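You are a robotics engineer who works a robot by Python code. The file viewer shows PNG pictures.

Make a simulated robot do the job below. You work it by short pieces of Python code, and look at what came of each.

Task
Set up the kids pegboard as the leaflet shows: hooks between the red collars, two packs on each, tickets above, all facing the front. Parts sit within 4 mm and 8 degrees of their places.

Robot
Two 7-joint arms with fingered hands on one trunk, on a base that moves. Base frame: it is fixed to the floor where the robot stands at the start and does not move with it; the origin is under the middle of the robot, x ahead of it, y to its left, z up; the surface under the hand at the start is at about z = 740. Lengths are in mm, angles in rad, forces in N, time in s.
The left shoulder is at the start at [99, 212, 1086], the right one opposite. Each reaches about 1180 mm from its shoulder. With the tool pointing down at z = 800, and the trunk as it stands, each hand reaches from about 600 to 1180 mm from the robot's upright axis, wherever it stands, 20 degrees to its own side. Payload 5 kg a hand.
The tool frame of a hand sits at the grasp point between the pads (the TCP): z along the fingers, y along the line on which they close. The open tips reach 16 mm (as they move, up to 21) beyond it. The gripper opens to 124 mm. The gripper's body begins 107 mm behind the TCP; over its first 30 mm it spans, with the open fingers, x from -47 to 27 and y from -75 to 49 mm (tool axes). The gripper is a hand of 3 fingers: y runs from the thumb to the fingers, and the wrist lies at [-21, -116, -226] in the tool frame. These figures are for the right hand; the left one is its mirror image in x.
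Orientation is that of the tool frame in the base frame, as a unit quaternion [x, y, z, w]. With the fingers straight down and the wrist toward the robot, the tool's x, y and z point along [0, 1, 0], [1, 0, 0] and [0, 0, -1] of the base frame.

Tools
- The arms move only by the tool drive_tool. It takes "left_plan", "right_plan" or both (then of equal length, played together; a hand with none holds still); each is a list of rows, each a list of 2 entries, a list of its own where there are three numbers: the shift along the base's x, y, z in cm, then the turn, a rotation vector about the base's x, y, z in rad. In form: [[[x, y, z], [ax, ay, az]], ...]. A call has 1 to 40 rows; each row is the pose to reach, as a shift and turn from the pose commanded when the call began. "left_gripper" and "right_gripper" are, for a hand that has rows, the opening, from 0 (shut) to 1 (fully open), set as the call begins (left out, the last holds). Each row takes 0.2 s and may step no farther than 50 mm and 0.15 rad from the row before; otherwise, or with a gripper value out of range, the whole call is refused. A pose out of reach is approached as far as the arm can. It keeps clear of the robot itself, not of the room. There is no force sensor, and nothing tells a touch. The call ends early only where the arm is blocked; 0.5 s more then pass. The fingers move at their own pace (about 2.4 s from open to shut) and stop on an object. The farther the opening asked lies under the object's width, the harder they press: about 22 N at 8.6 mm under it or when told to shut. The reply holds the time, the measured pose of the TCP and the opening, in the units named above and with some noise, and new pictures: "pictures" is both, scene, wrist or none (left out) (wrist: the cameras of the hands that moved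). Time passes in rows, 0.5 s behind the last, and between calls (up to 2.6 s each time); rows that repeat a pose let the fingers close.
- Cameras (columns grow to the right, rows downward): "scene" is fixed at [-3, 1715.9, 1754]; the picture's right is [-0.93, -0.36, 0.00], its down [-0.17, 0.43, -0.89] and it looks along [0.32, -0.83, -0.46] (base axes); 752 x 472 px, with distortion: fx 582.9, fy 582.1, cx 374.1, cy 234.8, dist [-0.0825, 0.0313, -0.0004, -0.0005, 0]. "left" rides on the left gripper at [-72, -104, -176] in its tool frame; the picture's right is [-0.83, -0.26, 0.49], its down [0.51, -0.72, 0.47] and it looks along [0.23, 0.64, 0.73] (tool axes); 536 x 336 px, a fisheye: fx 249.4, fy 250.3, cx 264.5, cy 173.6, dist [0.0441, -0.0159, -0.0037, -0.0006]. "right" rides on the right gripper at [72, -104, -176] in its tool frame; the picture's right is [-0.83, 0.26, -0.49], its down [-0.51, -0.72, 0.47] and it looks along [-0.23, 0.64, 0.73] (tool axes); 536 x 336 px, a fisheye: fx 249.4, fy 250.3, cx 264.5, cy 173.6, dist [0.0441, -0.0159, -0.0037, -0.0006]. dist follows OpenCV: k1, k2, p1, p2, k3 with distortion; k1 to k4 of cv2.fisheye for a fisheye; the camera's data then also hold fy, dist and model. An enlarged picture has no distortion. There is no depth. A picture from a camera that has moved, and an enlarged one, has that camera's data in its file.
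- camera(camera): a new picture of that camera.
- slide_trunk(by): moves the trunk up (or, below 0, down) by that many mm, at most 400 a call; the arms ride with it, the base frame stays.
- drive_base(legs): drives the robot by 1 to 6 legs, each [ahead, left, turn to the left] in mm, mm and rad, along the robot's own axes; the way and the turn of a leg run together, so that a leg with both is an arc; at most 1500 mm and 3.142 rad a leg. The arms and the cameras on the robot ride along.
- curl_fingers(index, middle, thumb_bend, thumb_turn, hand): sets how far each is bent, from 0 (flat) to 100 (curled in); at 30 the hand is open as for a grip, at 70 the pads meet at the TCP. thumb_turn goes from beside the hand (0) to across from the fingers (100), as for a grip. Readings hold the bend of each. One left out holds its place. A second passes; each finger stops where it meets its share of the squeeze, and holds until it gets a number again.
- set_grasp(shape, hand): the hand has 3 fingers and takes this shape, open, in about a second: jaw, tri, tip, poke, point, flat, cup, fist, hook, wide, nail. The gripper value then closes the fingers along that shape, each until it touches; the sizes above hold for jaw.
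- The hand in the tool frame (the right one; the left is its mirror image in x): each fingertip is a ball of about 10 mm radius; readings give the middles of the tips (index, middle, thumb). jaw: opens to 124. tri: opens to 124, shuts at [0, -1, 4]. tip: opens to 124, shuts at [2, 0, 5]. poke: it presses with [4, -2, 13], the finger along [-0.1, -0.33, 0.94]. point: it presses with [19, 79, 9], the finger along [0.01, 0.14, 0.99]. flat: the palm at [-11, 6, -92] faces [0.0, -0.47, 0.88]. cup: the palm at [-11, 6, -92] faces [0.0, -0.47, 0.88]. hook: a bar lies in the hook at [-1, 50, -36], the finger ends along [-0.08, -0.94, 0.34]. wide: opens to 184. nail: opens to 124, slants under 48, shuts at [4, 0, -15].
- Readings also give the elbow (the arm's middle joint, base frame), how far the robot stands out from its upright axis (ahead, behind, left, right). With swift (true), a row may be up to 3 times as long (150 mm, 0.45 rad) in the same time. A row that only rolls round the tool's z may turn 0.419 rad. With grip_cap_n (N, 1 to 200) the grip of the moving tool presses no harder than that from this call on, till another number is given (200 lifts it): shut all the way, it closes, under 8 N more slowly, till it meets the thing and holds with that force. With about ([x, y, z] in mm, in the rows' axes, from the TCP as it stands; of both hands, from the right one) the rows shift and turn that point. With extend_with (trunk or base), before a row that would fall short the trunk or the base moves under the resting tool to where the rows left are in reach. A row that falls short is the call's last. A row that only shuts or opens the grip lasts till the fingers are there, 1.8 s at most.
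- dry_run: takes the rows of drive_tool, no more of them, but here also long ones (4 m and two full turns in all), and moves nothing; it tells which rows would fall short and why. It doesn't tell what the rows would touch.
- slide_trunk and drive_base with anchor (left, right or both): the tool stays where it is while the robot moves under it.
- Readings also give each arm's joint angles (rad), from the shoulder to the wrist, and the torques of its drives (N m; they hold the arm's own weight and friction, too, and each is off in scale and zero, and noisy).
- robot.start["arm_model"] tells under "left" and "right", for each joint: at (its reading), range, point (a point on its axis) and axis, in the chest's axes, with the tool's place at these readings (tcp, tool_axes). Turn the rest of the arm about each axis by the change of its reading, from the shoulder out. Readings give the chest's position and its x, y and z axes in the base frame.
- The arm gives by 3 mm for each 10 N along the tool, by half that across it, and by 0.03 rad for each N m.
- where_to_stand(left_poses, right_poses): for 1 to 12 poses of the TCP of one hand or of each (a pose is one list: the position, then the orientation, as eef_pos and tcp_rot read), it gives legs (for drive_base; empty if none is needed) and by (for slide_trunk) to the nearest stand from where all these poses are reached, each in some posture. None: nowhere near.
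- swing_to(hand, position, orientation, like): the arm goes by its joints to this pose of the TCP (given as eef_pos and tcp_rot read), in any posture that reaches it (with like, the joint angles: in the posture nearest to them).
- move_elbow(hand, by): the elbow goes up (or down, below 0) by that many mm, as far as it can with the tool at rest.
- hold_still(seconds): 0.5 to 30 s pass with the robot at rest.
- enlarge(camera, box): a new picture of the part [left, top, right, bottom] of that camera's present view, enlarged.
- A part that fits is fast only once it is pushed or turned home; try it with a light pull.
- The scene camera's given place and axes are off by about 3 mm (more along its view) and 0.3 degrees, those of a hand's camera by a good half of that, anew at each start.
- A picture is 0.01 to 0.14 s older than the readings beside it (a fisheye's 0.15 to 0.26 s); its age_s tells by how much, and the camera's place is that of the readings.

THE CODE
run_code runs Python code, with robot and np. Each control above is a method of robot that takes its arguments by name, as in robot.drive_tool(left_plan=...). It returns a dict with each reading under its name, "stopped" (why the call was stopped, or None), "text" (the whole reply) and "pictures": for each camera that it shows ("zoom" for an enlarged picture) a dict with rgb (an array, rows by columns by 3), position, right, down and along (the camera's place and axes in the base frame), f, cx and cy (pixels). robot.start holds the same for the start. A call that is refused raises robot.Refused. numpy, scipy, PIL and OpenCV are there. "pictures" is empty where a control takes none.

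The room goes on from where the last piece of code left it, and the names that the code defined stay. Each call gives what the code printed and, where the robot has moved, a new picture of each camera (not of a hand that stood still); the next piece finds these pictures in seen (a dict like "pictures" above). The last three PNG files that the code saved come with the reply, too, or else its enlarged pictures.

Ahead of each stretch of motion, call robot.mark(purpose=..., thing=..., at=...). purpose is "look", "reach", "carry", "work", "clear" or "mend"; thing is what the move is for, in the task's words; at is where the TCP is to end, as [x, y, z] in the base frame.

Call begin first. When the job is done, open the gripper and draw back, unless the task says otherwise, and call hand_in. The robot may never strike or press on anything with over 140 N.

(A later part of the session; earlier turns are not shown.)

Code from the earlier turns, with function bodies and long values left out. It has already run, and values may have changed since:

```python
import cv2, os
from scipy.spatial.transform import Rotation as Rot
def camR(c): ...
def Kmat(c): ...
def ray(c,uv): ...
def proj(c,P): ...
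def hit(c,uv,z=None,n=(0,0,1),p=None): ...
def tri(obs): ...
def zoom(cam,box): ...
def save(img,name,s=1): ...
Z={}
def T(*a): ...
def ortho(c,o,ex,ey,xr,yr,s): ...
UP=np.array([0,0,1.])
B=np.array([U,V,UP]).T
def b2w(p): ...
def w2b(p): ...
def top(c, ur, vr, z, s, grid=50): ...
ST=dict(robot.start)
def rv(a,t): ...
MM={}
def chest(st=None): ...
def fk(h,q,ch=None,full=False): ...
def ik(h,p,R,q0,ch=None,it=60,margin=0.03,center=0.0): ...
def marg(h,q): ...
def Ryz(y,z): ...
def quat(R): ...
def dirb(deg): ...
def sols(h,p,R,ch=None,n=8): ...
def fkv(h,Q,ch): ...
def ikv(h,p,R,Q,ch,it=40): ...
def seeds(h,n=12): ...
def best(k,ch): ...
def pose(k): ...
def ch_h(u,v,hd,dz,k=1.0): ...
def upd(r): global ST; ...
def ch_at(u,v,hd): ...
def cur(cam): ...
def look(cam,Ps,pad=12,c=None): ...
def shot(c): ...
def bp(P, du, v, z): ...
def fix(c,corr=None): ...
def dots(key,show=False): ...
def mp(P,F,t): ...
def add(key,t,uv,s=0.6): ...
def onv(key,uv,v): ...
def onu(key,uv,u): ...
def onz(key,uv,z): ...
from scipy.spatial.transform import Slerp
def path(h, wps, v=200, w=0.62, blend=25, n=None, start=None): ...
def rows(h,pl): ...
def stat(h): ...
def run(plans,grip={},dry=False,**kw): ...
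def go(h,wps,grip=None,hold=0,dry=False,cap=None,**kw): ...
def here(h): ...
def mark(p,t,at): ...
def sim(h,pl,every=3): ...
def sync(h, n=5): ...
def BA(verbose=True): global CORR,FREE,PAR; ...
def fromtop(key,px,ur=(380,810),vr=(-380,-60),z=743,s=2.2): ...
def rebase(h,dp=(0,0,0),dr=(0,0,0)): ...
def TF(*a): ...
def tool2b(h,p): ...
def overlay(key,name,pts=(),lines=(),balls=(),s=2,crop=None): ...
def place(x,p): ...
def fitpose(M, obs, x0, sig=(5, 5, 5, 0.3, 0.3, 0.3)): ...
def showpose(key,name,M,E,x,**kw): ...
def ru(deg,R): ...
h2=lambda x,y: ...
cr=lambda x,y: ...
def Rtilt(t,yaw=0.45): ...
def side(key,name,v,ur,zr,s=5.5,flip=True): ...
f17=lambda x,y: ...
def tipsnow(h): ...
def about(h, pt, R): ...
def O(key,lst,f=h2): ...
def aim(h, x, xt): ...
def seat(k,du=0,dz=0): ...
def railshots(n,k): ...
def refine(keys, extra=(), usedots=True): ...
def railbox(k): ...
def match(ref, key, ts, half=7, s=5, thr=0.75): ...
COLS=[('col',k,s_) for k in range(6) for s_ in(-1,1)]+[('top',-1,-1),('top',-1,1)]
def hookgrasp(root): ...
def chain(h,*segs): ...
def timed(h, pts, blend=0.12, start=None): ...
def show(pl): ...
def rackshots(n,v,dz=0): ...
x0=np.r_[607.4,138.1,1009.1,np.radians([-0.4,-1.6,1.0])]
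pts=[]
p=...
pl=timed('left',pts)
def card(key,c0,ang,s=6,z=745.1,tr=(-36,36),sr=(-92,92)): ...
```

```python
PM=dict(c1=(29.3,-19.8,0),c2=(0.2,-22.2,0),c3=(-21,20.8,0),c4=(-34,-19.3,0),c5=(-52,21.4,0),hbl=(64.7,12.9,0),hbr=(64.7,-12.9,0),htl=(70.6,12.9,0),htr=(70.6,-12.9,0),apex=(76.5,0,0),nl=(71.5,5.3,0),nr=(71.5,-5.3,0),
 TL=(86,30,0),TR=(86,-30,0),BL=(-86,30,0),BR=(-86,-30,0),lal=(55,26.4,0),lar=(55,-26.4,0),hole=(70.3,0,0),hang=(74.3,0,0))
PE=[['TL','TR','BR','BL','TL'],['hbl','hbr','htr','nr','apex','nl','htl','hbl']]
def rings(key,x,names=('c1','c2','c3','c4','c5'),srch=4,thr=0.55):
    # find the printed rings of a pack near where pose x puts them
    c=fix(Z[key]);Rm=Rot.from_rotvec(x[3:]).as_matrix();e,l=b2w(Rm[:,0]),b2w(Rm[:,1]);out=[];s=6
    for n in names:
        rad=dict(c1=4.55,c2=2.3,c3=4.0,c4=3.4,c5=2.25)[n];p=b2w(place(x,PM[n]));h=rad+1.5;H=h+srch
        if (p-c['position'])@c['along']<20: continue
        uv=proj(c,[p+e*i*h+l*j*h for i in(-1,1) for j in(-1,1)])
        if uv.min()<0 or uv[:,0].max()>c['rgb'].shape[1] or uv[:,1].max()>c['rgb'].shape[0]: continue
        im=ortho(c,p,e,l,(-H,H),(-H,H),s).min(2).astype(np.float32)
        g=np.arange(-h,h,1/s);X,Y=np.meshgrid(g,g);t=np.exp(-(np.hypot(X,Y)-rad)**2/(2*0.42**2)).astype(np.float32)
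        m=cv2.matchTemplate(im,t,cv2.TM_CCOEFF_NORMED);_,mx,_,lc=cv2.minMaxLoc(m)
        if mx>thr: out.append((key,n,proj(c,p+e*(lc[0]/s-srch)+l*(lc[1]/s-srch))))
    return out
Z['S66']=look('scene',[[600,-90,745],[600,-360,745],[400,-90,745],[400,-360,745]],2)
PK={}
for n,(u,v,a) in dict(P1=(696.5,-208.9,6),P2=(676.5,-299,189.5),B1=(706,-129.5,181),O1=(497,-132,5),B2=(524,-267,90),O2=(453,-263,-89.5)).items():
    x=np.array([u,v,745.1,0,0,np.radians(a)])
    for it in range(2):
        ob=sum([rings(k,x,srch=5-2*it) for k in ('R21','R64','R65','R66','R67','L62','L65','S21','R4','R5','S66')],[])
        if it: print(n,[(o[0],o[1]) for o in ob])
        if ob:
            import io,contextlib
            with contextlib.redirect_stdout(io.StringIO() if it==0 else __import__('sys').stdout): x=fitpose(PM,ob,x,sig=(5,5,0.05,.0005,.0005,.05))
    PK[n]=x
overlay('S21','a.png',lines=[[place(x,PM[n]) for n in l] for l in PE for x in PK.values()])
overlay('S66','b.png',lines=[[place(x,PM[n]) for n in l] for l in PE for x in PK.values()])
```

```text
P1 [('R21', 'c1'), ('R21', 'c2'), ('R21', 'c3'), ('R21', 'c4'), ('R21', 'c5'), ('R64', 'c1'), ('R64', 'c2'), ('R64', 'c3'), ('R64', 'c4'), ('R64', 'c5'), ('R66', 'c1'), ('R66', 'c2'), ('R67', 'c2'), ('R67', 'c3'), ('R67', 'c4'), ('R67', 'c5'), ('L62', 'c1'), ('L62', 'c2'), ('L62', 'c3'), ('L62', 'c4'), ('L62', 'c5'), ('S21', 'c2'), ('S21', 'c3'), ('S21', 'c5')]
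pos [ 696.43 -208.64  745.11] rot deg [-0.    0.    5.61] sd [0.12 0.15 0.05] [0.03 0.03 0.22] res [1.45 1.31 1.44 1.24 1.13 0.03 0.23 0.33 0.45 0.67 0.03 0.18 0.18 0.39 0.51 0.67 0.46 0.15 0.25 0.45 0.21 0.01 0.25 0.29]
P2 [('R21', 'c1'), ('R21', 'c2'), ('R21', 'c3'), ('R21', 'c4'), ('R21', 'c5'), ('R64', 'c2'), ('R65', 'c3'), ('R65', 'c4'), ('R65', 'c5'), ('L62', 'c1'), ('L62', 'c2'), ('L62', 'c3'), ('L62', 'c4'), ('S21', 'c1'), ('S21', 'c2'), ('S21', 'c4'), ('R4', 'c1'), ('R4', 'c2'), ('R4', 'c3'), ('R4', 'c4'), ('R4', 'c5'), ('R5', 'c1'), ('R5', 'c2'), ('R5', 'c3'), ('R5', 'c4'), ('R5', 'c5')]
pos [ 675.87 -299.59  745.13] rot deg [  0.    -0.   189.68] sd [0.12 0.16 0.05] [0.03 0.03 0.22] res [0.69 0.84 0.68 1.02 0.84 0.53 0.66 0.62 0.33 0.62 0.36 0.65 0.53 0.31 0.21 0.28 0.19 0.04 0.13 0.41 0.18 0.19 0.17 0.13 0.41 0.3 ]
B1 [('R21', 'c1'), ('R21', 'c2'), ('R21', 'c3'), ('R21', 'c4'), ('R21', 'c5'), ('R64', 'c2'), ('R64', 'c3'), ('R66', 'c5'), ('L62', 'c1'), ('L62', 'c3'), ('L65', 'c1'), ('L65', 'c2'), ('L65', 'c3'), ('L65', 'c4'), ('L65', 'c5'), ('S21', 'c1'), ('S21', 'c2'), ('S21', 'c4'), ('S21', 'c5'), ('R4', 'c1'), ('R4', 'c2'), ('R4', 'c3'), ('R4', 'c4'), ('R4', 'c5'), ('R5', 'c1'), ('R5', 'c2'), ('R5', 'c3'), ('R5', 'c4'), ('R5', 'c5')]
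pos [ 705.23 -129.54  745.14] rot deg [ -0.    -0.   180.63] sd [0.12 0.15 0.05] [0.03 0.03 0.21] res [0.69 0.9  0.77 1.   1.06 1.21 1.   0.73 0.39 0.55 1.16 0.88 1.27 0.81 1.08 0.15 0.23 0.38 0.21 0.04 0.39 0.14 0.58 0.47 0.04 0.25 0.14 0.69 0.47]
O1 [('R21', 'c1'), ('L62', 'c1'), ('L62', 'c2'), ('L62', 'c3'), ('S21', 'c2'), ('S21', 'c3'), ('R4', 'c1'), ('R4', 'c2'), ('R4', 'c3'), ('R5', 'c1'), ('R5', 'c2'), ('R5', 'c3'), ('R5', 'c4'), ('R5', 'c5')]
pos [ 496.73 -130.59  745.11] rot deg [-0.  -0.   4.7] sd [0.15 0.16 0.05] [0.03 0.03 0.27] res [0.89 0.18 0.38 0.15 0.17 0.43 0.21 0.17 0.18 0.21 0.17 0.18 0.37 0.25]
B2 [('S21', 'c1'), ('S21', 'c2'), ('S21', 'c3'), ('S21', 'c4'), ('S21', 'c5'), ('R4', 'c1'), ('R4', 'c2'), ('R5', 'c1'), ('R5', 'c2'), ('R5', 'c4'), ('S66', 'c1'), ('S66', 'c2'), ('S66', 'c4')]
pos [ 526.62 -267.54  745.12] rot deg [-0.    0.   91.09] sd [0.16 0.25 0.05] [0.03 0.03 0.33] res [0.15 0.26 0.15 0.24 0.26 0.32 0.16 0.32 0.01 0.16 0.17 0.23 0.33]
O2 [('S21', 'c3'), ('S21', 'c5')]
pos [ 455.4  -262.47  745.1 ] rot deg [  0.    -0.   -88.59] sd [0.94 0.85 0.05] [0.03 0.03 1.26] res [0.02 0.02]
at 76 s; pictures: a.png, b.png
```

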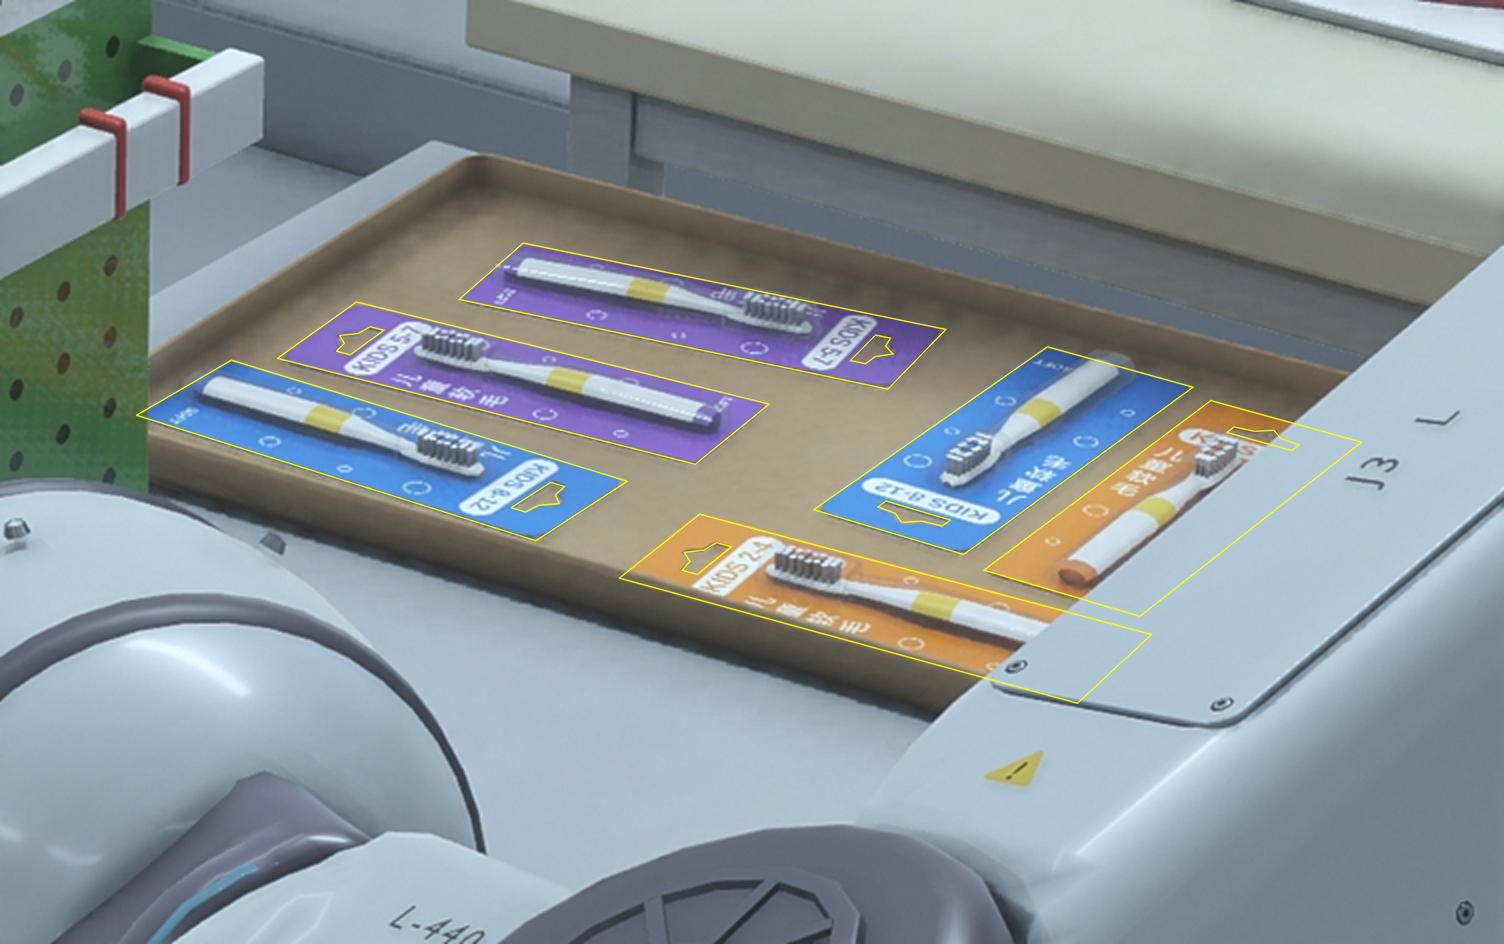

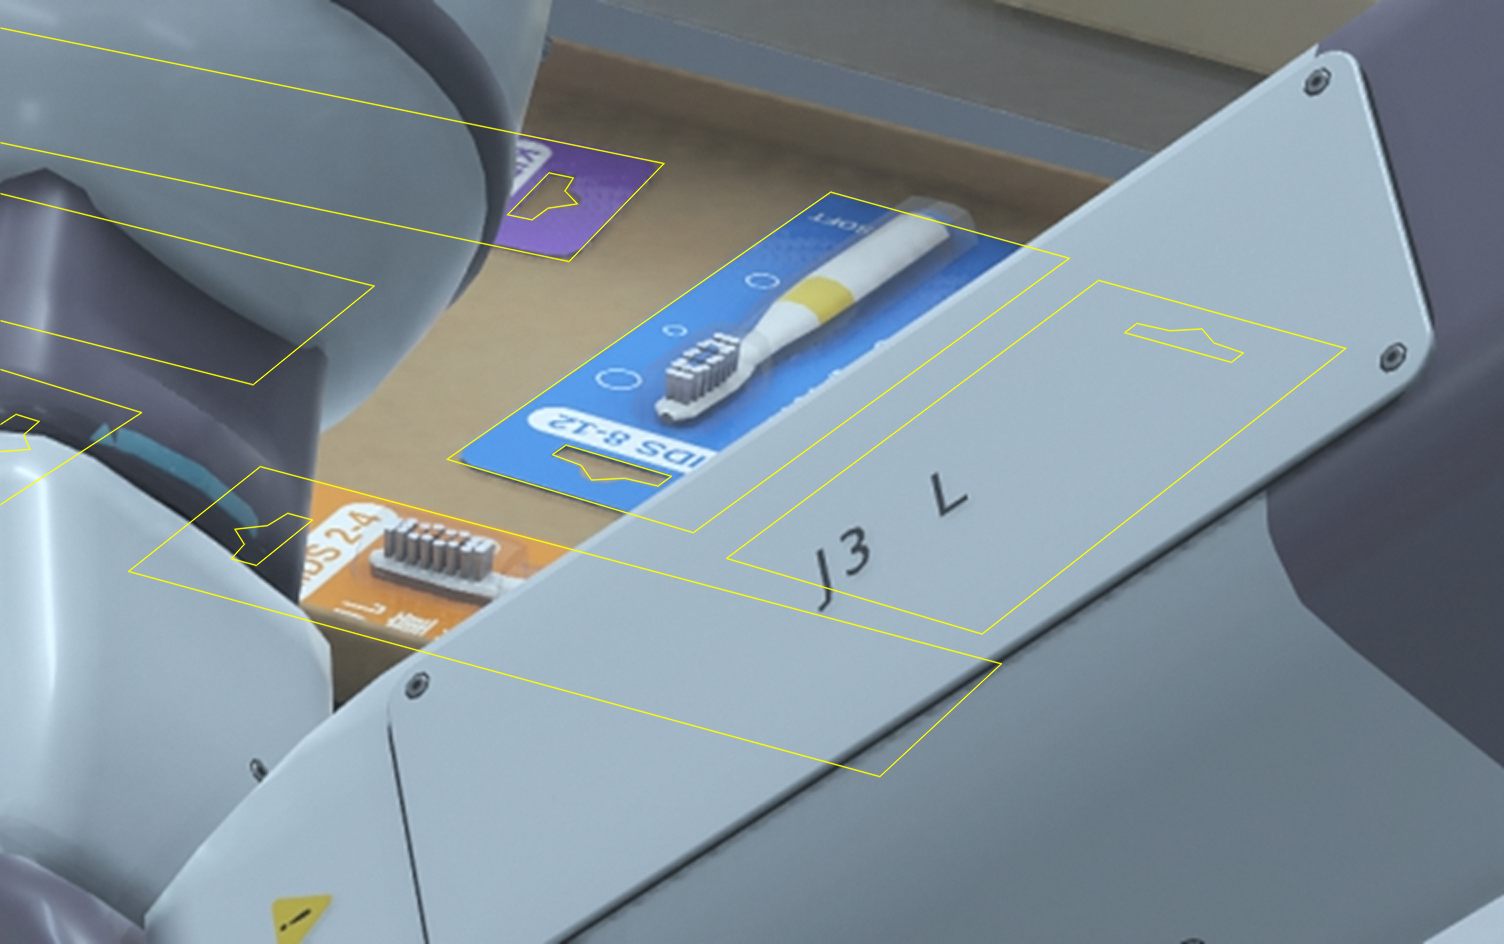

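```python
print('blister end',[onv('S66',h2(*p),-347.5) for p in [(913,198),(958,208),(975,232)]])
def packgrasp(x,mode,dz=14.9):
    Rm=Rot.from_rotvec(x[3:]).as_matrix();e=b2w(Rm[:,0]);xt=-e if mode=='dn' else e
    R=Ryz(np.cross(-UP,xt),-UP);return place(x,(24 if mode=='dn' else 32,0,dz)),R
def hangpose(hole,tilt=2.4,yaw=0.4):
    Rm=Rot.from_euler('z',yaw,degrees=True)*Rot.from_euler('y',-tilt,degrees=True)*Rot.from_matrix(np.array([[0,0,1],[0,1,0],[-1,0,0]]).T)
    return np.r_[np.array(hole)-Rm.apply(PM['hole']),Rm.as_rotvec()]
def carry(pR,x,xt):
    D=Rot.from_rotvec(xt[3:])*Rot.from_rotvec(x[3:]).inv()
    return np.array(xt[:3])+D.apply(pR[0]-x[:3]),B@D.as_matrix()@B.T@pR[1]
def boxd(P,lo,hi): return np.linalg.norm(np.maximum(np.maximum(np.array(lo)-P,P-np.array(hi)),0),axis=-1)
OBST=dict(table=([236,-395,700],[835,852,742]),tray=([390,-375,740],[812,-60,762]),board=([652,76,740],[730,400,1079]),rail=([610,76,956],[655,400,989]),rods=([537,134,966],[612,342,980]),tickets=([466,410,740],[486,655,806]),rack=([385,425,740],[400,650,791]),table2=([100,-1200,740],[1000,-432,800]))
def clear(h,q,x=None,pR=None):
    p,R,pts,_=fk(h,q,full=True);sgn=1 if h=='right' else -1;S=[]
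    for a,b,r,nm in [(pts[1],pts[3],65,'upper'),(pts[3],pts[3],80,'elbow'),(pts[3],pts[3]+0.8*(pts[5]-pts[3]),72,'fore'),(pts[5],pts[6],50,'wrist'),(pts[6],p+R@[-8*sgn,-25,-120],42,'hand'),(p+R@[72*sgn,-104,-176],p+R@[72*sgn,-104,-176],28,'cam')]:
        P=w2b(a+np.linspace(0,1,8)[:,None]*(b-a))
        for k,(lo,hi) in OBST.items(): S.append((boxd(P,lo,hi).min()-r,nm+'-'+k))
    return min(S)
def simp(h,pl,q=None,every=0):
    q=np.array(ST[h+'_joint angles']) if q is None else q;worst=(1e9,'');mm=9;em=0;dq=0
    for i,(p,R) in enumerate(pl):
        q0=q;q,e=ik(h,p,R,q,it=20,margin=0.01);c=clear(h,q);worst=min(worst,c+(i,));mm=min(mm,marg(h,q));em=max(em,e);dq=max(dq,np.abs(q-q0).max())
        if every and (i%every==0 or e>2):
            pts=fk(h,q,full=True)[2];print('  ',i,np.round(w2b(p)),q,'e%.0f m%.2f'%(e,marg(h,q)),np.round(w2b(pts[3])),'%.0f %s'%c)
    print('n',len(pl),'err %.1f margin %.2f dq %.2f'%(em,mm,dq),'clear %.0f %s row %d'%worst,'q',q,'elb',np.round(w2b(fk(h,q,full=True)[2][3])))
    return q
def slerpR(Ra,Rb,t): return Slerp([0,1],Rot.from_matrix([Ra,Rb]))(t).as_matrix()
TIPZ=976.2
def tohook(g,x,k,mode,u=522):
    xt=hangpose([u,238+100*(1-k),TIPZ]);p,R=carry(g,x,xt);p0,R0=g
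    Rm=Rtilt(45,0) if mode=='up' else slerpR(R0,R,0.5)
    Ra=slerpR(R0,Rm,0.15)
    mid=np.array([min(p0[0],560)*0.5+p[0]*0.5-15,(p0[1]+p[1])/2-20,915])
    return [(p0+[0,0,22],R0,60),(p0+[-5,0,70],Ra,170),(mid,Rm,220),(p+[-28,-12,0],R,220),(p,R,70)],(p,R)
def back(pR,g,mode,mode2):
    p,R=pR;p0,R0=g
    Rm=Rtilt(45,0) if mode=='up' or mode2=='up*' else slerpR(R,R0,0.5)
    mid=np.array([min(p0[0],560)*0.5+490*0.5-15,(p0[1]+p[1])/2-20,915])
    return [(np.array([500,p[1],p[2]]),R,150),(mid,Rm,220),(p0+[0,0,60],R0,220),(p0,R0,80)]
def S_(pR): return (b2w(pR[0]),pR[1])
def simseq(seq,q=None):
    g=packgrasp(PK[seq[0][0]],seq[0][1]);q=simp('right',timed('right',[(g[0],g[1],200)]),q)
    for i,(n,mode,k) in enumerate(seq):
        print(n,mode,k);pts,pR=tohook(g,PK[n],k,mode)
        q=simp('right',timed('right',pts,start=S_(g)),q)
        e=(pR[0]+[68,0,-8],pR[1]);q=simp('right',timed('right',[(e[0],e[1],100)],start=S_(pR)),q)
        if i+1<len(seq):
            g=packgrasp(PK[seq[i+1][0]],seq[i+1][1]);q=simp('right',timed('right',back(e,g,mode,seq[i+1][1]),start=S_(e)),q)
simseq([('P1','dn',1),('O1','dn',0),('B1','up',2),('B2','up',2),('P2','up',1),('O2','dn',0)])
```

```text
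blister end [array([ 534.62, -347.5 ,  752.08]), array([ 523.27, -347.5 ,  752.78]), array([ 518.57, -347.5 ,  748.18])]
n 8 err 0.0 margin 0.40 dq 0.10 clear 76 hand-tray row 7 q [ 1.41  0.63 -0.96  0.67  1.75 -1.45 -1.74] elb [ 322. -302. 1088.]
P1 dn 1
n 21 err 0.0 margin 0.21 dq 0.28 clear 64 elbow-table2 row 14 q [ 0.52  0.41 -0.78  2.11 -0.56 -0.44 -0.7 ] elb [  42. -237.  843.]
n 6 err 0.0 margin 0.42 dq 0.03 clear 48 hand-rods row 5 q [ 0.63  0.4  -0.77  1.97 -0.51 -0.38 -0.67] elb [  90. -228.  852.]
n 21 err 0.0 margin 0.20 dq 0.24 clear 61 hand-rods row 0 q [ 1.11  1.03 -1.02  1.6   1.78 -1.11 -1.29] elb [ 174. -450. 1089.]
O1 dn 0
n 19 err 0.0 margin 0.22 dq 0.26 clear 79 fore-table row 18 q [ 0.71  0.31 -1.02  1.98 -0.75 -0.61 -0.49] elb [ 118. -180.  848.]
n 6 err 0.0 margin 0.54 dq 0.03 clear 48 hand-rods row 5 q [ 0.79  0.3  -0.98  1.85 -0.72 -0.52 -0.45] elb [ 154. -169.  861.]
n 21 err 0.0 margin 0.25 dq 0.27 clear 61 hand-rods row 0 q [ 1.35  0.77 -1.11  1.1   1.83 -1.22 -1.42] elb [ 279. -359. 1084.]
B1 up 2
n 33 err 0.0 margin 0.01 dq 0.43 clear 82 hand-tray row 0 q [ 0.18 -0.39 -0.36  1.88 -1.91 -0.93  2.94] elb [-133.  112.  851.]
n 6 err 0.0 margin 0.01 dq 0.04 clear 52 hand-rods row 5 q [ 0.33 -0.39 -0.28  1.74 -1.87 -0.93  2.95] elb [-67. 116. 845.]
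n 28 err 0.0 margin 0.01 dq 0.28 clear 64 hand-rods row 0 q [ 0.43  1.03 -0.33  1.94  0.57 -0.99  0.68] elb [  25. -473. 1028.]
B2 up 2
n 26 err 0.0 margin 0.01 dq 0.35 clear 82 hand-tray row 0 q [ 0.18 -0.39 -0.36  1.88 -1.91 -0.93  2.94] elb [-133.  112.  851.]
n 6 err 0.0 margin 0.01 dq 0.04 clear 52 hand-rods row 5 q [ 0.33 -0.39 -0.28  1.74 -1.87 -0.93  2.95] elb [-67. 116. 845.]
n 36 err 0.0 margin 0.01 dq 1.10 clear 65 hand-rods row 0 q [ 1.95  0.77 -2.52  0.87 -0.15  1.17  0.95] elb [ 332. -361. 1248.]
P2 up 1
n 34 err 0.0 margin 0.04 dq 0.72 clear 77 fore-table row 33 q [ 0.39 -0.24 -0.66  1.7  -1.75 -1.35  2.9 ] elb [-42.  63. 825.]
n 6 err 0.0 margin 0.06 dq 0.03 clear 52 hand-rods row 5 q [ 0.51 -0.26 -0.59  1.57 -1.7  -1.31  2.94] elb [ 13.  74. 833.]
n 28 err 0.0 margin 0.07 dq 0.20 clear 62 fore-table row 0 q [ 0.2   1.32 -0.33  2.03  0.54 -0.75  0.94] elb [  -4. -534. 1152.]
O2 dn 0
n 23 err 0.0 margin 0.09 dq 0.12 clear 62 elbow-table2 row 12 q [ 0.93  0.41 -1.26  1.98 -0.82 -0.78 -0.22] elb [ 198. -212.  898.]
n 6 err 0.0 margin 0.54 dq 0.03 clear 48 hand-rods row 5 q [ 0.99  0.39 -1.22  1.85 -0.8  -0.68 -0.16] elb [ 223. -203.  912.]
at 76 s; pictures: none, as the robot has not moved
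```

```python
def midR(R0,R):
    # halfway orientation; for a half turn go by way of the plain wrist-toward-the-robot pose
    return Rtilt(45,0) if w2b(R0[:,1])[1]<-0.7 else slerpR(R0,R,0.5)
def tohook(g,x,k,u=522):
    xt=hangpose([u,238+100*(1-k),TIPZ]);p,R=carry(g,x,xt);p0,R0=g
    Rm=midR(R0,R);Ra=slerpR(R0,Rm,0.12)
    mid=np.array([min(p0[0],580)*0.5+p[0]*0.5-10,(p0[1]+p[1])/2-40,915])
    return [(p0+[0,0,22],R0,60),(p0+[-5,0,70],Ra,170),(mid,Rm,220),(p+[-25,-12,0],R,220),(p,R,70)],(p,R)
def back(pR,g):
    p,R=pR;p0,R0=g;Rm=midR(R0,R)
    mid=np.array([min(p0[0],580)*0.5+490*0.5-10,(p0[1]+p[1])/2-40,915])
    return [(np.array([500,p[1],p[2]]),R,150),(mid,Rm,220),(p0+[0,0,60],R0,220),(p0,R0,80)]
def simseq(seq,q=None,every=0):
    g=packgrasp(PK[seq[0][0]],'dn');q=simp('right',timed('right',[(g[0],g[1],200)]),q)
    for i,(n,k) in enumerate(seq):
        print(n,k);pts,pR=tohook(g,PK[n],k)
        q=simp('right',timed('right',pts,start=S_(g)),q,every)
        e=(pR[0]+[68,0,-8],pR[1]);q=simp('right',timed('right',[(e[0],e[1],100)],start=S_(pR)),q)
        if i+1<len(seq):
            g=packgrasp(PK[seq[i+1][0]],'dn');q=simp('right',timed('right',back(e,g),start=S_(e)),q,every)
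simseq([('P1',1),('O1',0),('B1',2),('B2',2),('P2',1),('O2',0)])
```

```text
n 8 err 0.0 margin 0.40 dq 0.10 clear 76 hand-tray row 7 q [ 1.41  0.63 -0.96  0.67  1.75 -1.45 -1.74] elb [ 322. -302. 1088.]
P1 1
n 20 err 0.0 margin 0.23 dq 0.31 clear 63 elbow-table2 row 14 q [ 0.51  0.4  -0.77  2.11 -0.54 -0.43 -0.73] elb [  36. -233.  840.]
n 6 err 0.0 margin 0.42 dq 0.03 clear 48 hand-rods row 5 q [ 0.62  0.39 -0.76  1.97 -0.48 -0.37 -0.71] elb [  85. -224.  849.]
n 21 err 0.0 margin 0.20 dq 0.25 clear 61 hand-rods row 0 q [ 1.1   1.03 -1.01  1.6   1.78 -1.12 -1.28] elb [ 174. -450. 1088.]
O1 0
n 19 err 0.0 margin 0.22 dq 0.26 clear 79 fore-table row 18 q [ 0.69  0.3  -1.    1.98 -0.74 -0.59 -0.52] elb [ 110. -175.  844.]
n 6 err 0.0 margin 0.54 dq 0.03 clear 48 hand-rods row 5 q [ 0.77  0.29 -0.96  1.85 -0.7  -0.51 -0.48] elb [ 147. -165.  857.]
n 35 err 0.0 margin 0.01 dq 0.10 clear -11 cam-rail row 25 q [ 1.02 -0.31  0.47  1.31 -1.13 -1.57  1.24] elb [230.  81. 929.]
B1 2
n 32 err 0.0 margin 0.04 dq 0.11 clear 7 cam-rail row 6 q [ 0.5   0.67 -0.75  2.18 -0.69 -0.39 -0.39] elb [  38. -345.  898.]
n 6 err 0.0 margin 0.35 dq 0.04 clear 51 hand-rods row 5 q [ 0.62  0.64 -0.75  2.04 -0.64 -0.33 -0.37] elb [  82. -330.  901.]
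n 25 err 0.0 margin 0.01 dq 1.89 clear 63 elbow-table2 row 0 q [ 2.09  0.7  -2.55  1.33 -0.87  1.35  0.32] elb [ 351. -335. 1300.]
B2 2
n 23 err 0.0 margin 0.01 dq 0.24 clear 80 cam-table row 21 q [ 1.79  0.73 -2.29  2.18 -0.95 -1.23  0.58] elb [ 337. -340. 1193.]
n 6 err 0.0 margin 0.28 dq 0.04 clear 51 hand-rods row 5 q [ 1.82  0.71 -2.26  2.04 -0.94 -1.13  0.69] elb [ 346. -330. 1204.]
n 34 err 0.0 margin 0.23 dq 0.13 clear 63 hand-rods row 0 q [ 1.58  0.93 -1.63  1.45  0.81 -1.52  2.18] elb [ 269. -411. 1163.]
P2 1
n 31 err 0.0 margin 0.23 dq 0.12 clear 76 cam-table row 25 q [ 1.84  0.44 -2.32  2.11 -0.76 -1.39  0.58] elb [ 399. -218. 1203.]
n 6 err 0.0 margin 0.25 dq 0.03 clear 48 hand-rods row 5 q [ 1.87  0.44 -2.31  1.97 -0.76 -1.27  0.68] elb [ 401. -217. 1215.]
n 25 err 0.0 margin 0.07 dq 0.15 clear 61 hand-rods row 0 q [ 1.9   1.45 -2.22  2.03  0.37 -0.61  1.38] elb [  74. -537. 1257.]
O2 0
n 23 err 0.0 margin 0.09 dq 0.14 clear 80 cam-table row 21 q [ 1.87  0.19 -2.31  1.98 -0.58 -1.47  0.61] elb [ 422. -100. 1214.]
n 6 err 0.0 margin 0.26 dq 0.03 clear 48 hand-rods row 5 q [ 1.89  0.21 -2.31  1.85 -0.59 -1.33  0.7 ] elb [ 423. -107. 1223.]
at 76 s; pictures: none, as the robot has not moved
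```

```python
import inspect, time
names='upd stat here mark path timed run go show sim simp ik fk Ryz Rtilt slerpR about rebase aim carry hangpose packgrasp seat tipsnow tool2b look cur zoom fix proj ray hit tri TF onu onv onz ortho top side card overlay showpose save h2 O fitpose place rings dots refine match BA bp railshots rackshots simseq tohook back midR clear b2w w2b dirb'.split()
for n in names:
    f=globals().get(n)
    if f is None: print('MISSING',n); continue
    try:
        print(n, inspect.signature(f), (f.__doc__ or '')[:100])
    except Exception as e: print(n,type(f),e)
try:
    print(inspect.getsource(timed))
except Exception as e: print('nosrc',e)
print(stat('left')); print(stat('right'))
```

```text
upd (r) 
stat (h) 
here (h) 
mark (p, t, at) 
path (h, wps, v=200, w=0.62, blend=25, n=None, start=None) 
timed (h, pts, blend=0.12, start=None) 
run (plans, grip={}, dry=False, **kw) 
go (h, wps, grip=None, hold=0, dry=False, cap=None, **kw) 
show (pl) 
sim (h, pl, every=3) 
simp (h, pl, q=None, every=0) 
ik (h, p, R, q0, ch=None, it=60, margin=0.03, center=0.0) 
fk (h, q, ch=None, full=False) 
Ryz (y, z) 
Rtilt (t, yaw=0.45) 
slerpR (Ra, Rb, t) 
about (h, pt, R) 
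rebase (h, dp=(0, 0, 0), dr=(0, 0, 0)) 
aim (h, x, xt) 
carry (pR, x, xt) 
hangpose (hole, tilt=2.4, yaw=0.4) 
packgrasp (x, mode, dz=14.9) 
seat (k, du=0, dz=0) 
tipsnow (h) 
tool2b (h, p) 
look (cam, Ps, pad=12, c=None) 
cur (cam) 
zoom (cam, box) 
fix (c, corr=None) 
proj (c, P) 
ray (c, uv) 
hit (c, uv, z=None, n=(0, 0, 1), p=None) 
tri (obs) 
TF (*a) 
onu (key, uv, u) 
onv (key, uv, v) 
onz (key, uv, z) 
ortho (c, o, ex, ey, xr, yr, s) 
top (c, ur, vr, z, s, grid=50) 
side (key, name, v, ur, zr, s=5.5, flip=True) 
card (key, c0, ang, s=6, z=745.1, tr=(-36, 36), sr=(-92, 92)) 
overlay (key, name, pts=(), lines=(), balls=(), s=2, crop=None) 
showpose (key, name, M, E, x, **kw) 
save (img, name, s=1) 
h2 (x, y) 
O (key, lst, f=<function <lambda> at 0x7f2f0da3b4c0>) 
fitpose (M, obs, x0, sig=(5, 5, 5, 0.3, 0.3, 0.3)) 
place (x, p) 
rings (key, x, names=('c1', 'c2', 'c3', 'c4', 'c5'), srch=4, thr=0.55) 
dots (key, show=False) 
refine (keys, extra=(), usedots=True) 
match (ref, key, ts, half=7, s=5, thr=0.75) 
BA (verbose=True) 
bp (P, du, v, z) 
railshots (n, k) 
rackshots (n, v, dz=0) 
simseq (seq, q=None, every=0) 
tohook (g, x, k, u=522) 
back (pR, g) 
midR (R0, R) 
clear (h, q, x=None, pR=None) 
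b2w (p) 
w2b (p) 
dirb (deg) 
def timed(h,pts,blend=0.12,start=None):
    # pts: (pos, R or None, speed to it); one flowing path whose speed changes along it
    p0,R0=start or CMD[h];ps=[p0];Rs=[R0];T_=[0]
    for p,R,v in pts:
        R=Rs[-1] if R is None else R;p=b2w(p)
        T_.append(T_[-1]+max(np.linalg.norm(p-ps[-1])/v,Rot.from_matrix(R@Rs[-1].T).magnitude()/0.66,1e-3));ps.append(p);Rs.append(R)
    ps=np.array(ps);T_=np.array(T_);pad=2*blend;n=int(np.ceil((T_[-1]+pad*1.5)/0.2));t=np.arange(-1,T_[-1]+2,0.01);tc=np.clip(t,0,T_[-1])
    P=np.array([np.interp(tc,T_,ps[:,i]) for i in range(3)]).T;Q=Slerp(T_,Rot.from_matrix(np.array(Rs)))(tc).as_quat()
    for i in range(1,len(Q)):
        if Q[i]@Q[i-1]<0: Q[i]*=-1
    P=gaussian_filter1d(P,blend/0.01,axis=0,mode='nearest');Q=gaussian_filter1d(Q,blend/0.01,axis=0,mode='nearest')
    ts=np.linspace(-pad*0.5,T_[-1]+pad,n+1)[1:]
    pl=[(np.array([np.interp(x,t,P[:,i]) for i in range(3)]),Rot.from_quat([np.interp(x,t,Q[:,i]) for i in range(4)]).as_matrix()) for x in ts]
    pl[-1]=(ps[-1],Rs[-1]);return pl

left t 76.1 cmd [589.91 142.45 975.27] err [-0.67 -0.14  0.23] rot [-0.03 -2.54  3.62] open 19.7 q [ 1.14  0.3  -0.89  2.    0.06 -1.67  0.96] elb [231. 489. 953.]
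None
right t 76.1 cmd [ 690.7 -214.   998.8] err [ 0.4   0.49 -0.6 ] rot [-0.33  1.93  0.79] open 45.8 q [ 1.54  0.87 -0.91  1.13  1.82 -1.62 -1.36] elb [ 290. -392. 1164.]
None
at 76 s; pictures: none, as the robot has not moved
```

```python
print(OBST); print(MM['right']['rng'], MM['left']['rng'], TIPZ)
for c,n in (('scene','a'),('left','b'),('right','c')):
    save(cur(c)['rgb'],n+'.png',2)
```

```text
{'table': ([236, -395, 700], [835, 852, 742]), 'tray': ([390, -375, 740], [812, -60, 762]), 'board': ([652, 76, 740], [730, 400, 1079]), 'rail': ([610, 76, 956], [655, 400, 989]), 'rods': ([537, 134, 966], [612, 342, 980]), 'tickets': ([466, 410, 740], [486, 655, 806]), 'rack': ([385, 425, 740], [400, 650, 791]), 'table2': ([100, -1200, 740], [1000, -432, 800])}
[[-1.15  2.97]
 [-0.4   2.57]
 [-2.57  2.57]
 [ 0.03  2.51]
 [-2.86  2.86]
 [-2.01  2.01]
 [-3.    3.  ]] [[-1.15  2.97]
 [-0.4   2.57]
 [-2.57  2.57]
 [ 0.03  2.51]
 [-2.86  2.86]
 [-2.01  2.01]
 [-3.    3.  ]] 976.2
at 76 s; pictures: a.png, b.png, c.png
```

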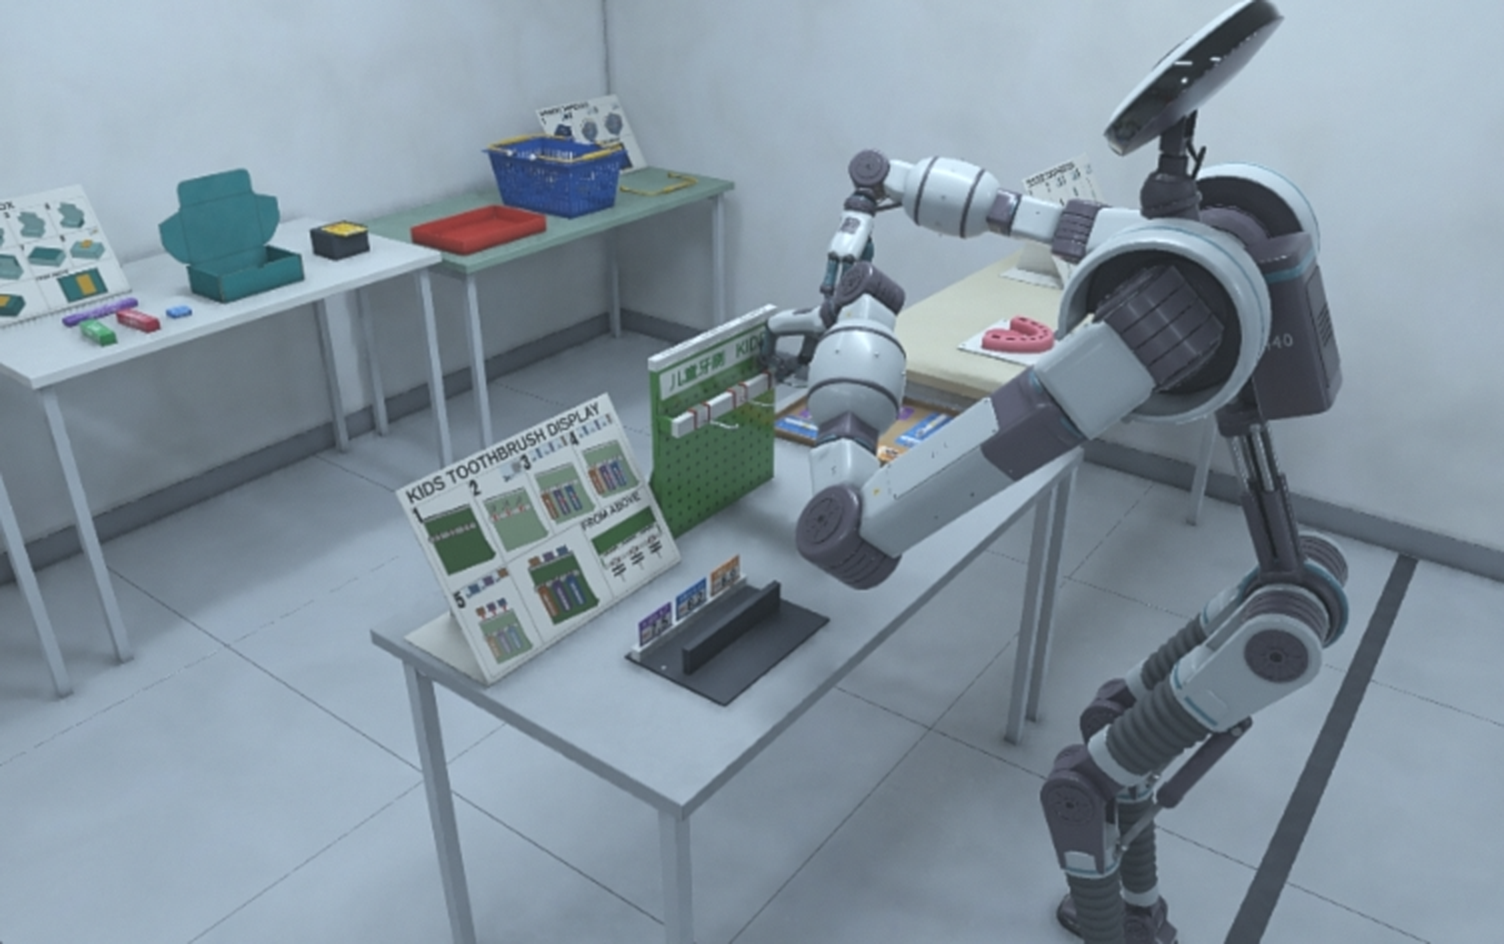

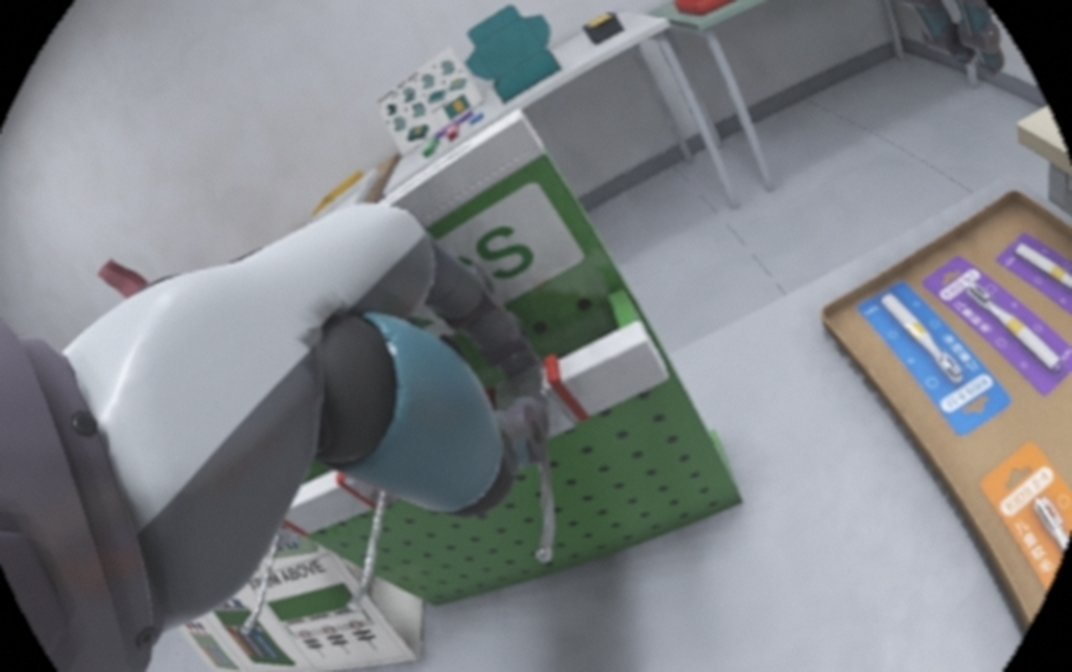

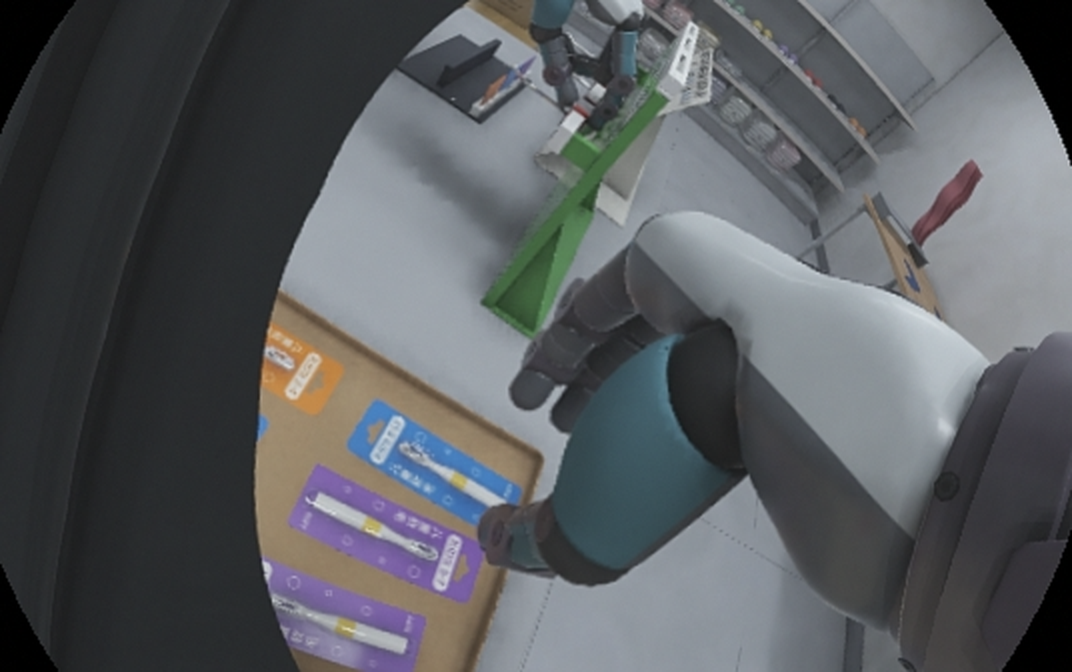

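```python
def manifold(h,p,R,N=60,seed=0):
    rs=np.random.RandomState(seed);rng=MM[h]['rng'];out=[]
    for i in range(N):
        q,e=ik(h,b2w(p),R,rs.uniform(rng[:,0],rng[:,1]),it=80,margin=0.02)
        if e<1 and not any(np.abs(q-o).max()<0.25 for o in out): out.append(q)
    out.sort(key=lambda q:(np.sign(q[5]),fk(h,q,full=True)[2][3][2]))
    for q in out:
        c=clear(h,q)
        if marg(h,q)>0.1: print('   ',q,'m%.2f'%marg(h,q),'elb',np.round(w2b(fk(h,q,full=True)[2][3])),'%.0f %s'%c)
t0=time.time()
print('shoulders',w2b(fk('right',ST['right_joint angles'],full=True)[2][1]),w2b(fk('left',ST['left_joint angles'],full=True)[2][1]))
for n in ('P1','B1','P2','B2','O2','O1'):
    print(n);g=packgrasp(PK[n],'dn');manifold('right',g[0],g[1],40)
for k in (0,2):
    g=packgrasp(PK['P1'],'dn');pR=carry(g,PK['P1'],hangpose([560,238+100*(1-k),TIPZ]));print('hang',k,pR[0]);manifold('right',pR[0],pR[1],40)
print(time.time()-t0)
```

```text
shoulders [ -51.91  -75.22 1284.51] [ -89.18  346.54 1284.5 ]
P1
    [ 1.27  0.45 -0.22  0.67  1.09 -1.68 -1.78] m0.32 elb [ 318. -245. 1031.] 76 hand-tray
    [ 1.33  0.57 -0.63  0.67  1.46 -1.56 -1.74] m0.45 elb [ 318. -282. 1059.] 76 hand-tray
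    [ 1.42  0.64 -1.01  0.67  1.79 -1.44 -1.74] m0.57 elb [ 323. -304. 1092.] 76 hand-tray
    [ 1.57  0.04  1.45  0.67 -0.74 -1.78 -2.32] m0.23 elb [ 391.  -91. 1100.] 76 hand-tray
    [ 1.26  0.4  -0.07  0.67 -2.2   1.73  1.34] m0.28 elb [ 321. -229. 1025.] 76 hand-tray
    [ 1.37  0.61 -0.82  0.67 -1.51  1.5   1.41] m0.51 elb [ 320. -295. 1075.] 76 hand-tray
    [1.54 0.04 1.38 0.67 2.48 1.8  0.85] m0.21 elb [ 387.  -93. 1093.] 76 hand-tray
    [ 1.54  0.68 -1.39  0.67 -1.04  1.34  1.36] m0.63 elb [ 333. -314. 1127.] 76 hand-tray
    [ 1.74  0.66 -1.98  0.67 -0.54  1.22  1.24] m0.59 elb [ 355. -307. 1179.] 76 hand-tray
    [1.81 0.1  2.21 0.67 1.63 1.54 0.71] m0.36 elb [ 416. -113. 1186.] 76 hand-tray
B1
    [ 0.97 -0.18  0.26  1.31 -0.95 -1.7   1.31] m0.22 elb [225.  27. 906.] 19 fore-rail
    [ 1.51  0.63 -1.47  1.31  0.8  -1.78  2.36] m0.22 elb [ 337. -293. 1108.] 40 wrist-board
    [ 0.98 -0.21  0.3   1.31  2.16  1.68 -1.85] m0.19 elb [225.  38. 910.] 16 fore-rail
    [ 1.98  0.49 -2.31  1.31 -1.77  1.39 -0.57] m0.26 elb [ 398. -240. 1264.] 40 wrist-board
P2
    [ 0.99 -0.18  0.64  1.45 -0.97 -1.39  0.85] m0.22 elb [228.  14. 906.] 76 hand-tray
    [ 0.84  0.45 -0.17  1.45 -0.17 -1.78  1.43] m0.23 elb [ 181. -257.  906.] 76 hand-tray
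    [ 0.93  0.68 -0.51  1.45  0.16 -1.78  1.7 ] m0.22 elb [ 194. -340.  969.] 76 hand-tray
    [ 1.06  0.8  -0.8   1.45  0.38 -1.74  1.87] m0.27 elb [ 212. -380. 1024.] 76 hand-tray
    [ 1.25  0.89 -1.12  1.45  0.57 -1.66  2.01] m0.35 elb [ 234. -403. 1082.] 76 hand-tray
    [ 1.66  0.92 -1.76  1.45  0.87 -1.48  2.22] m0.53 elb [ 278. -408. 1183.] 76 hand-tray
    [ 2.01 -0.27  2.33  1.45 -2.55 -0.32  1.11] m0.13 elb [ 406.   68. 1278.] 76 hand-tray
    [ 0.87  0.05  0.32  1.45  2.45  1.6  -2.11] m0.41 elb [196. -87. 874.] 58 elbow-table
    [ 0.83  0.26  0.07  1.45  2.72  1.72 -1.91] m0.15 elb [ 182. -179.  879.] 67 elbow-table
    [ 0.99 -0.18  0.64  1.45  2.17  1.4  -2.29] m0.22 elb [228.  13. 905.] 76 hand-tray
    [ 2.02  0.8  -2.35  1.45 -2.01  1.24 -0.77] m0.22 elb [ 327. -369. 1276.] 76 hand-tray
    [-1.    2.46  0.52  1.45 -1.86  1.09 -0.7 ] m0.11 elb [ 354. -328. 1320.] 76 hand-tray
B2
    [ 1.76  0.88 -1.91  1.33  1.87 -1.63 -2.68] m0.33 elb [ 298. -394. 1204.] 76 hand-tray
    [ 1.39  0.89 -1.3   1.33 -1.57  1.87  0.5 ] m0.13 elb [ 257. -400. 1113.] 76 hand-tray
    [ 1.62  0.9  -1.68  1.33 -1.39  1.72  0.49] m0.29 elb [ 281. -401. 1170.] 76 hand-tray
    [ 1.87  0.85 -2.09  1.33 -1.17  1.55  0.44] m0.46 elb [ 311. -384. 1231.] 76 hand-tray
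O2
    [ 0.41  0.04  0.61  2.03  0.34 -1.49 -0.47] m0.44 elb [ -13. -111.  808.] 76 hand-tray
    [ 0.68 -0.24  0.92  2.03  0.12 -1.59 -0.87] m0.16 elb [ 92.  25. 838.] 76 hand-tray
    [ 0.2   0.46  0.33  2.03  0.53 -1.28 -0.  ] m0.48 elb [ -85. -301.  863.] 76 hand-tray
    [ 0.5   1.43 -0.72  2.03  0.49 -0.69  1.11] m0.48 elb [  26. -540. 1196.] 76 hand-tray
    [ 1.6   1.47 -1.9   2.03  0.4  -0.63  1.32] m0.48 elb [  63. -539. 1244.] 76 hand-tray
    [ 0.35  0.14  0.53  2.03 -2.74  1.45  2.8 ] m0.12 elb [ -39. -161.  813.] 76 hand-tray
    [ 0.11  0.74  0.17  2.03 -2.54  1.11 -2.86] m0.14 elb [ -89. -407.  940.] 76 hand-tray
O1
    [ 0.69  0.39  0.06  1.6   1.06 -1.86 -1.4 ] m0.15 elb [ 123. -246.  872.] 76 hand-tray
    [ 0.86  0.9  -0.62  1.6   1.59 -1.32 -1.26] m0.69 elb [ 147. -420. 1016.] 76 hand-tray
    [ 0.69  0.4   0.06  1.6  -2.08  1.86  1.75] m0.15 elb [ 123. -248.  872.] 76 hand-tray
    [ 1.    0.99 -0.86  1.6  -1.43  1.19  1.87] m0.82 elb [ 163. -442. 1061.] 76 hand-tray
    [ 1.3   1.07 -1.3   1.6  -1.24  1.    1.82] m0.92 elb [ 193. -458. 1131.] 76 hand-tray
    [ 2.    0.98 -2.29  1.6  -0.67  0.68  1.52] m0.27 elb [ 269. -432. 1269.] 76 hand-tray
    [-0.93  2.33  0.46  1.6  -0.17  0.58  1.16] m0.22 elb [ 314. -381. 1333.] 76 hand-tray
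hang 0 [547.05 337.91 929.32]
    [ 0.43 -0.02 -0.58  1.92 -0.04 -0.35 -1.56] m0.38 elb [-10. -41. 808.] 73 hand-rods
    [ 0.52  0.1  -0.7   1.92 -0.36 -0.39 -1.11] m0.50 elb [ 35. -92. 813.] 73 hand-rods
    [ 0.62  0.2  -0.83  1.92 -0.56 -0.45 -0.78] m0.59 elb [  80. -133.  827.] 72 fore-table
    [ 0.29 -0.29 -0.37  1.92  0.53 -0.44 -2.39] m0.11 elb [-80.  72. 829.] 73 hand-rods
    [ 0.74  0.29 -0.97  1.92 -0.7  -0.55 -0.51] m0.59 elb [ 132. -170.  852.] 71 elbow-table
    [ 1.53  0.41 -1.88  1.92 -0.74 -1.13  0.3 ] m0.59 elb [ 366. -197. 1082.] 73 hand-rods
    [ 1.78  0.29 -2.17  1.92 -0.65 -1.31  0.53] m0.39 elb [ 410. -144. 1177.] 73 hand-rods
    [ 0.6   0.18 -0.8   1.92  2.62  0.44  2.29] m0.25 elb [  70. -125.  823.] 72 fore-table
    [ 0.71  0.27 -0.94  1.92  2.46  0.53  2.58] m0.40 elb [ 121. -162.  845.] 71 fore-table
    [ 1.62  0.38 -1.98  1.92  2.43  1.19 -2.76] m0.24 elb [ 384. -182. 1114.] 73 hand-rods
hang 2 [547.05 137.91 929.32]
    [ 0.27  0.12 -0.23  2.11  0.8  -0.45 -2.24] m0.40 elb [ -74. -129.  808.] 75 hand-rods
    [ 0.35  0.36 -0.41  2.11  0.34 -0.29 -1.6 ] m0.40 elb [ -27. -230.  831.] 75 hand-rods
    [ 0.66  0.72 -0.86  2.11 -0.77 -0.43 -0.2 ] m0.40 elb [  92. -358.  925.] 65 elbow-table2
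    [ 1.3   0.87 -1.65  2.11 -0.98 -0.83  0.36] m0.40 elb [ 239. -394. 1075.] 75 hand-rods
    [ 0.24 -0.1  -0.08  2.11 -2.2   0.63  0.6 ] m0.30 elb [-98. -30. 809.] 75 hand-rods
    [ 0.57  0.66 -0.75  2.11  2.5   0.36  2.75] m0.25 elb [  65. -338.  901.] 62 elbow-table2
    [ 1.1   0.87 -1.41  2.11  2.17  0.71 -2.9 ] m0.10 elb [ 199. -396. 1031.] 75 hand-rods
19.197465658187866
at 76 s; pictures: none, as the robot has not moved
```

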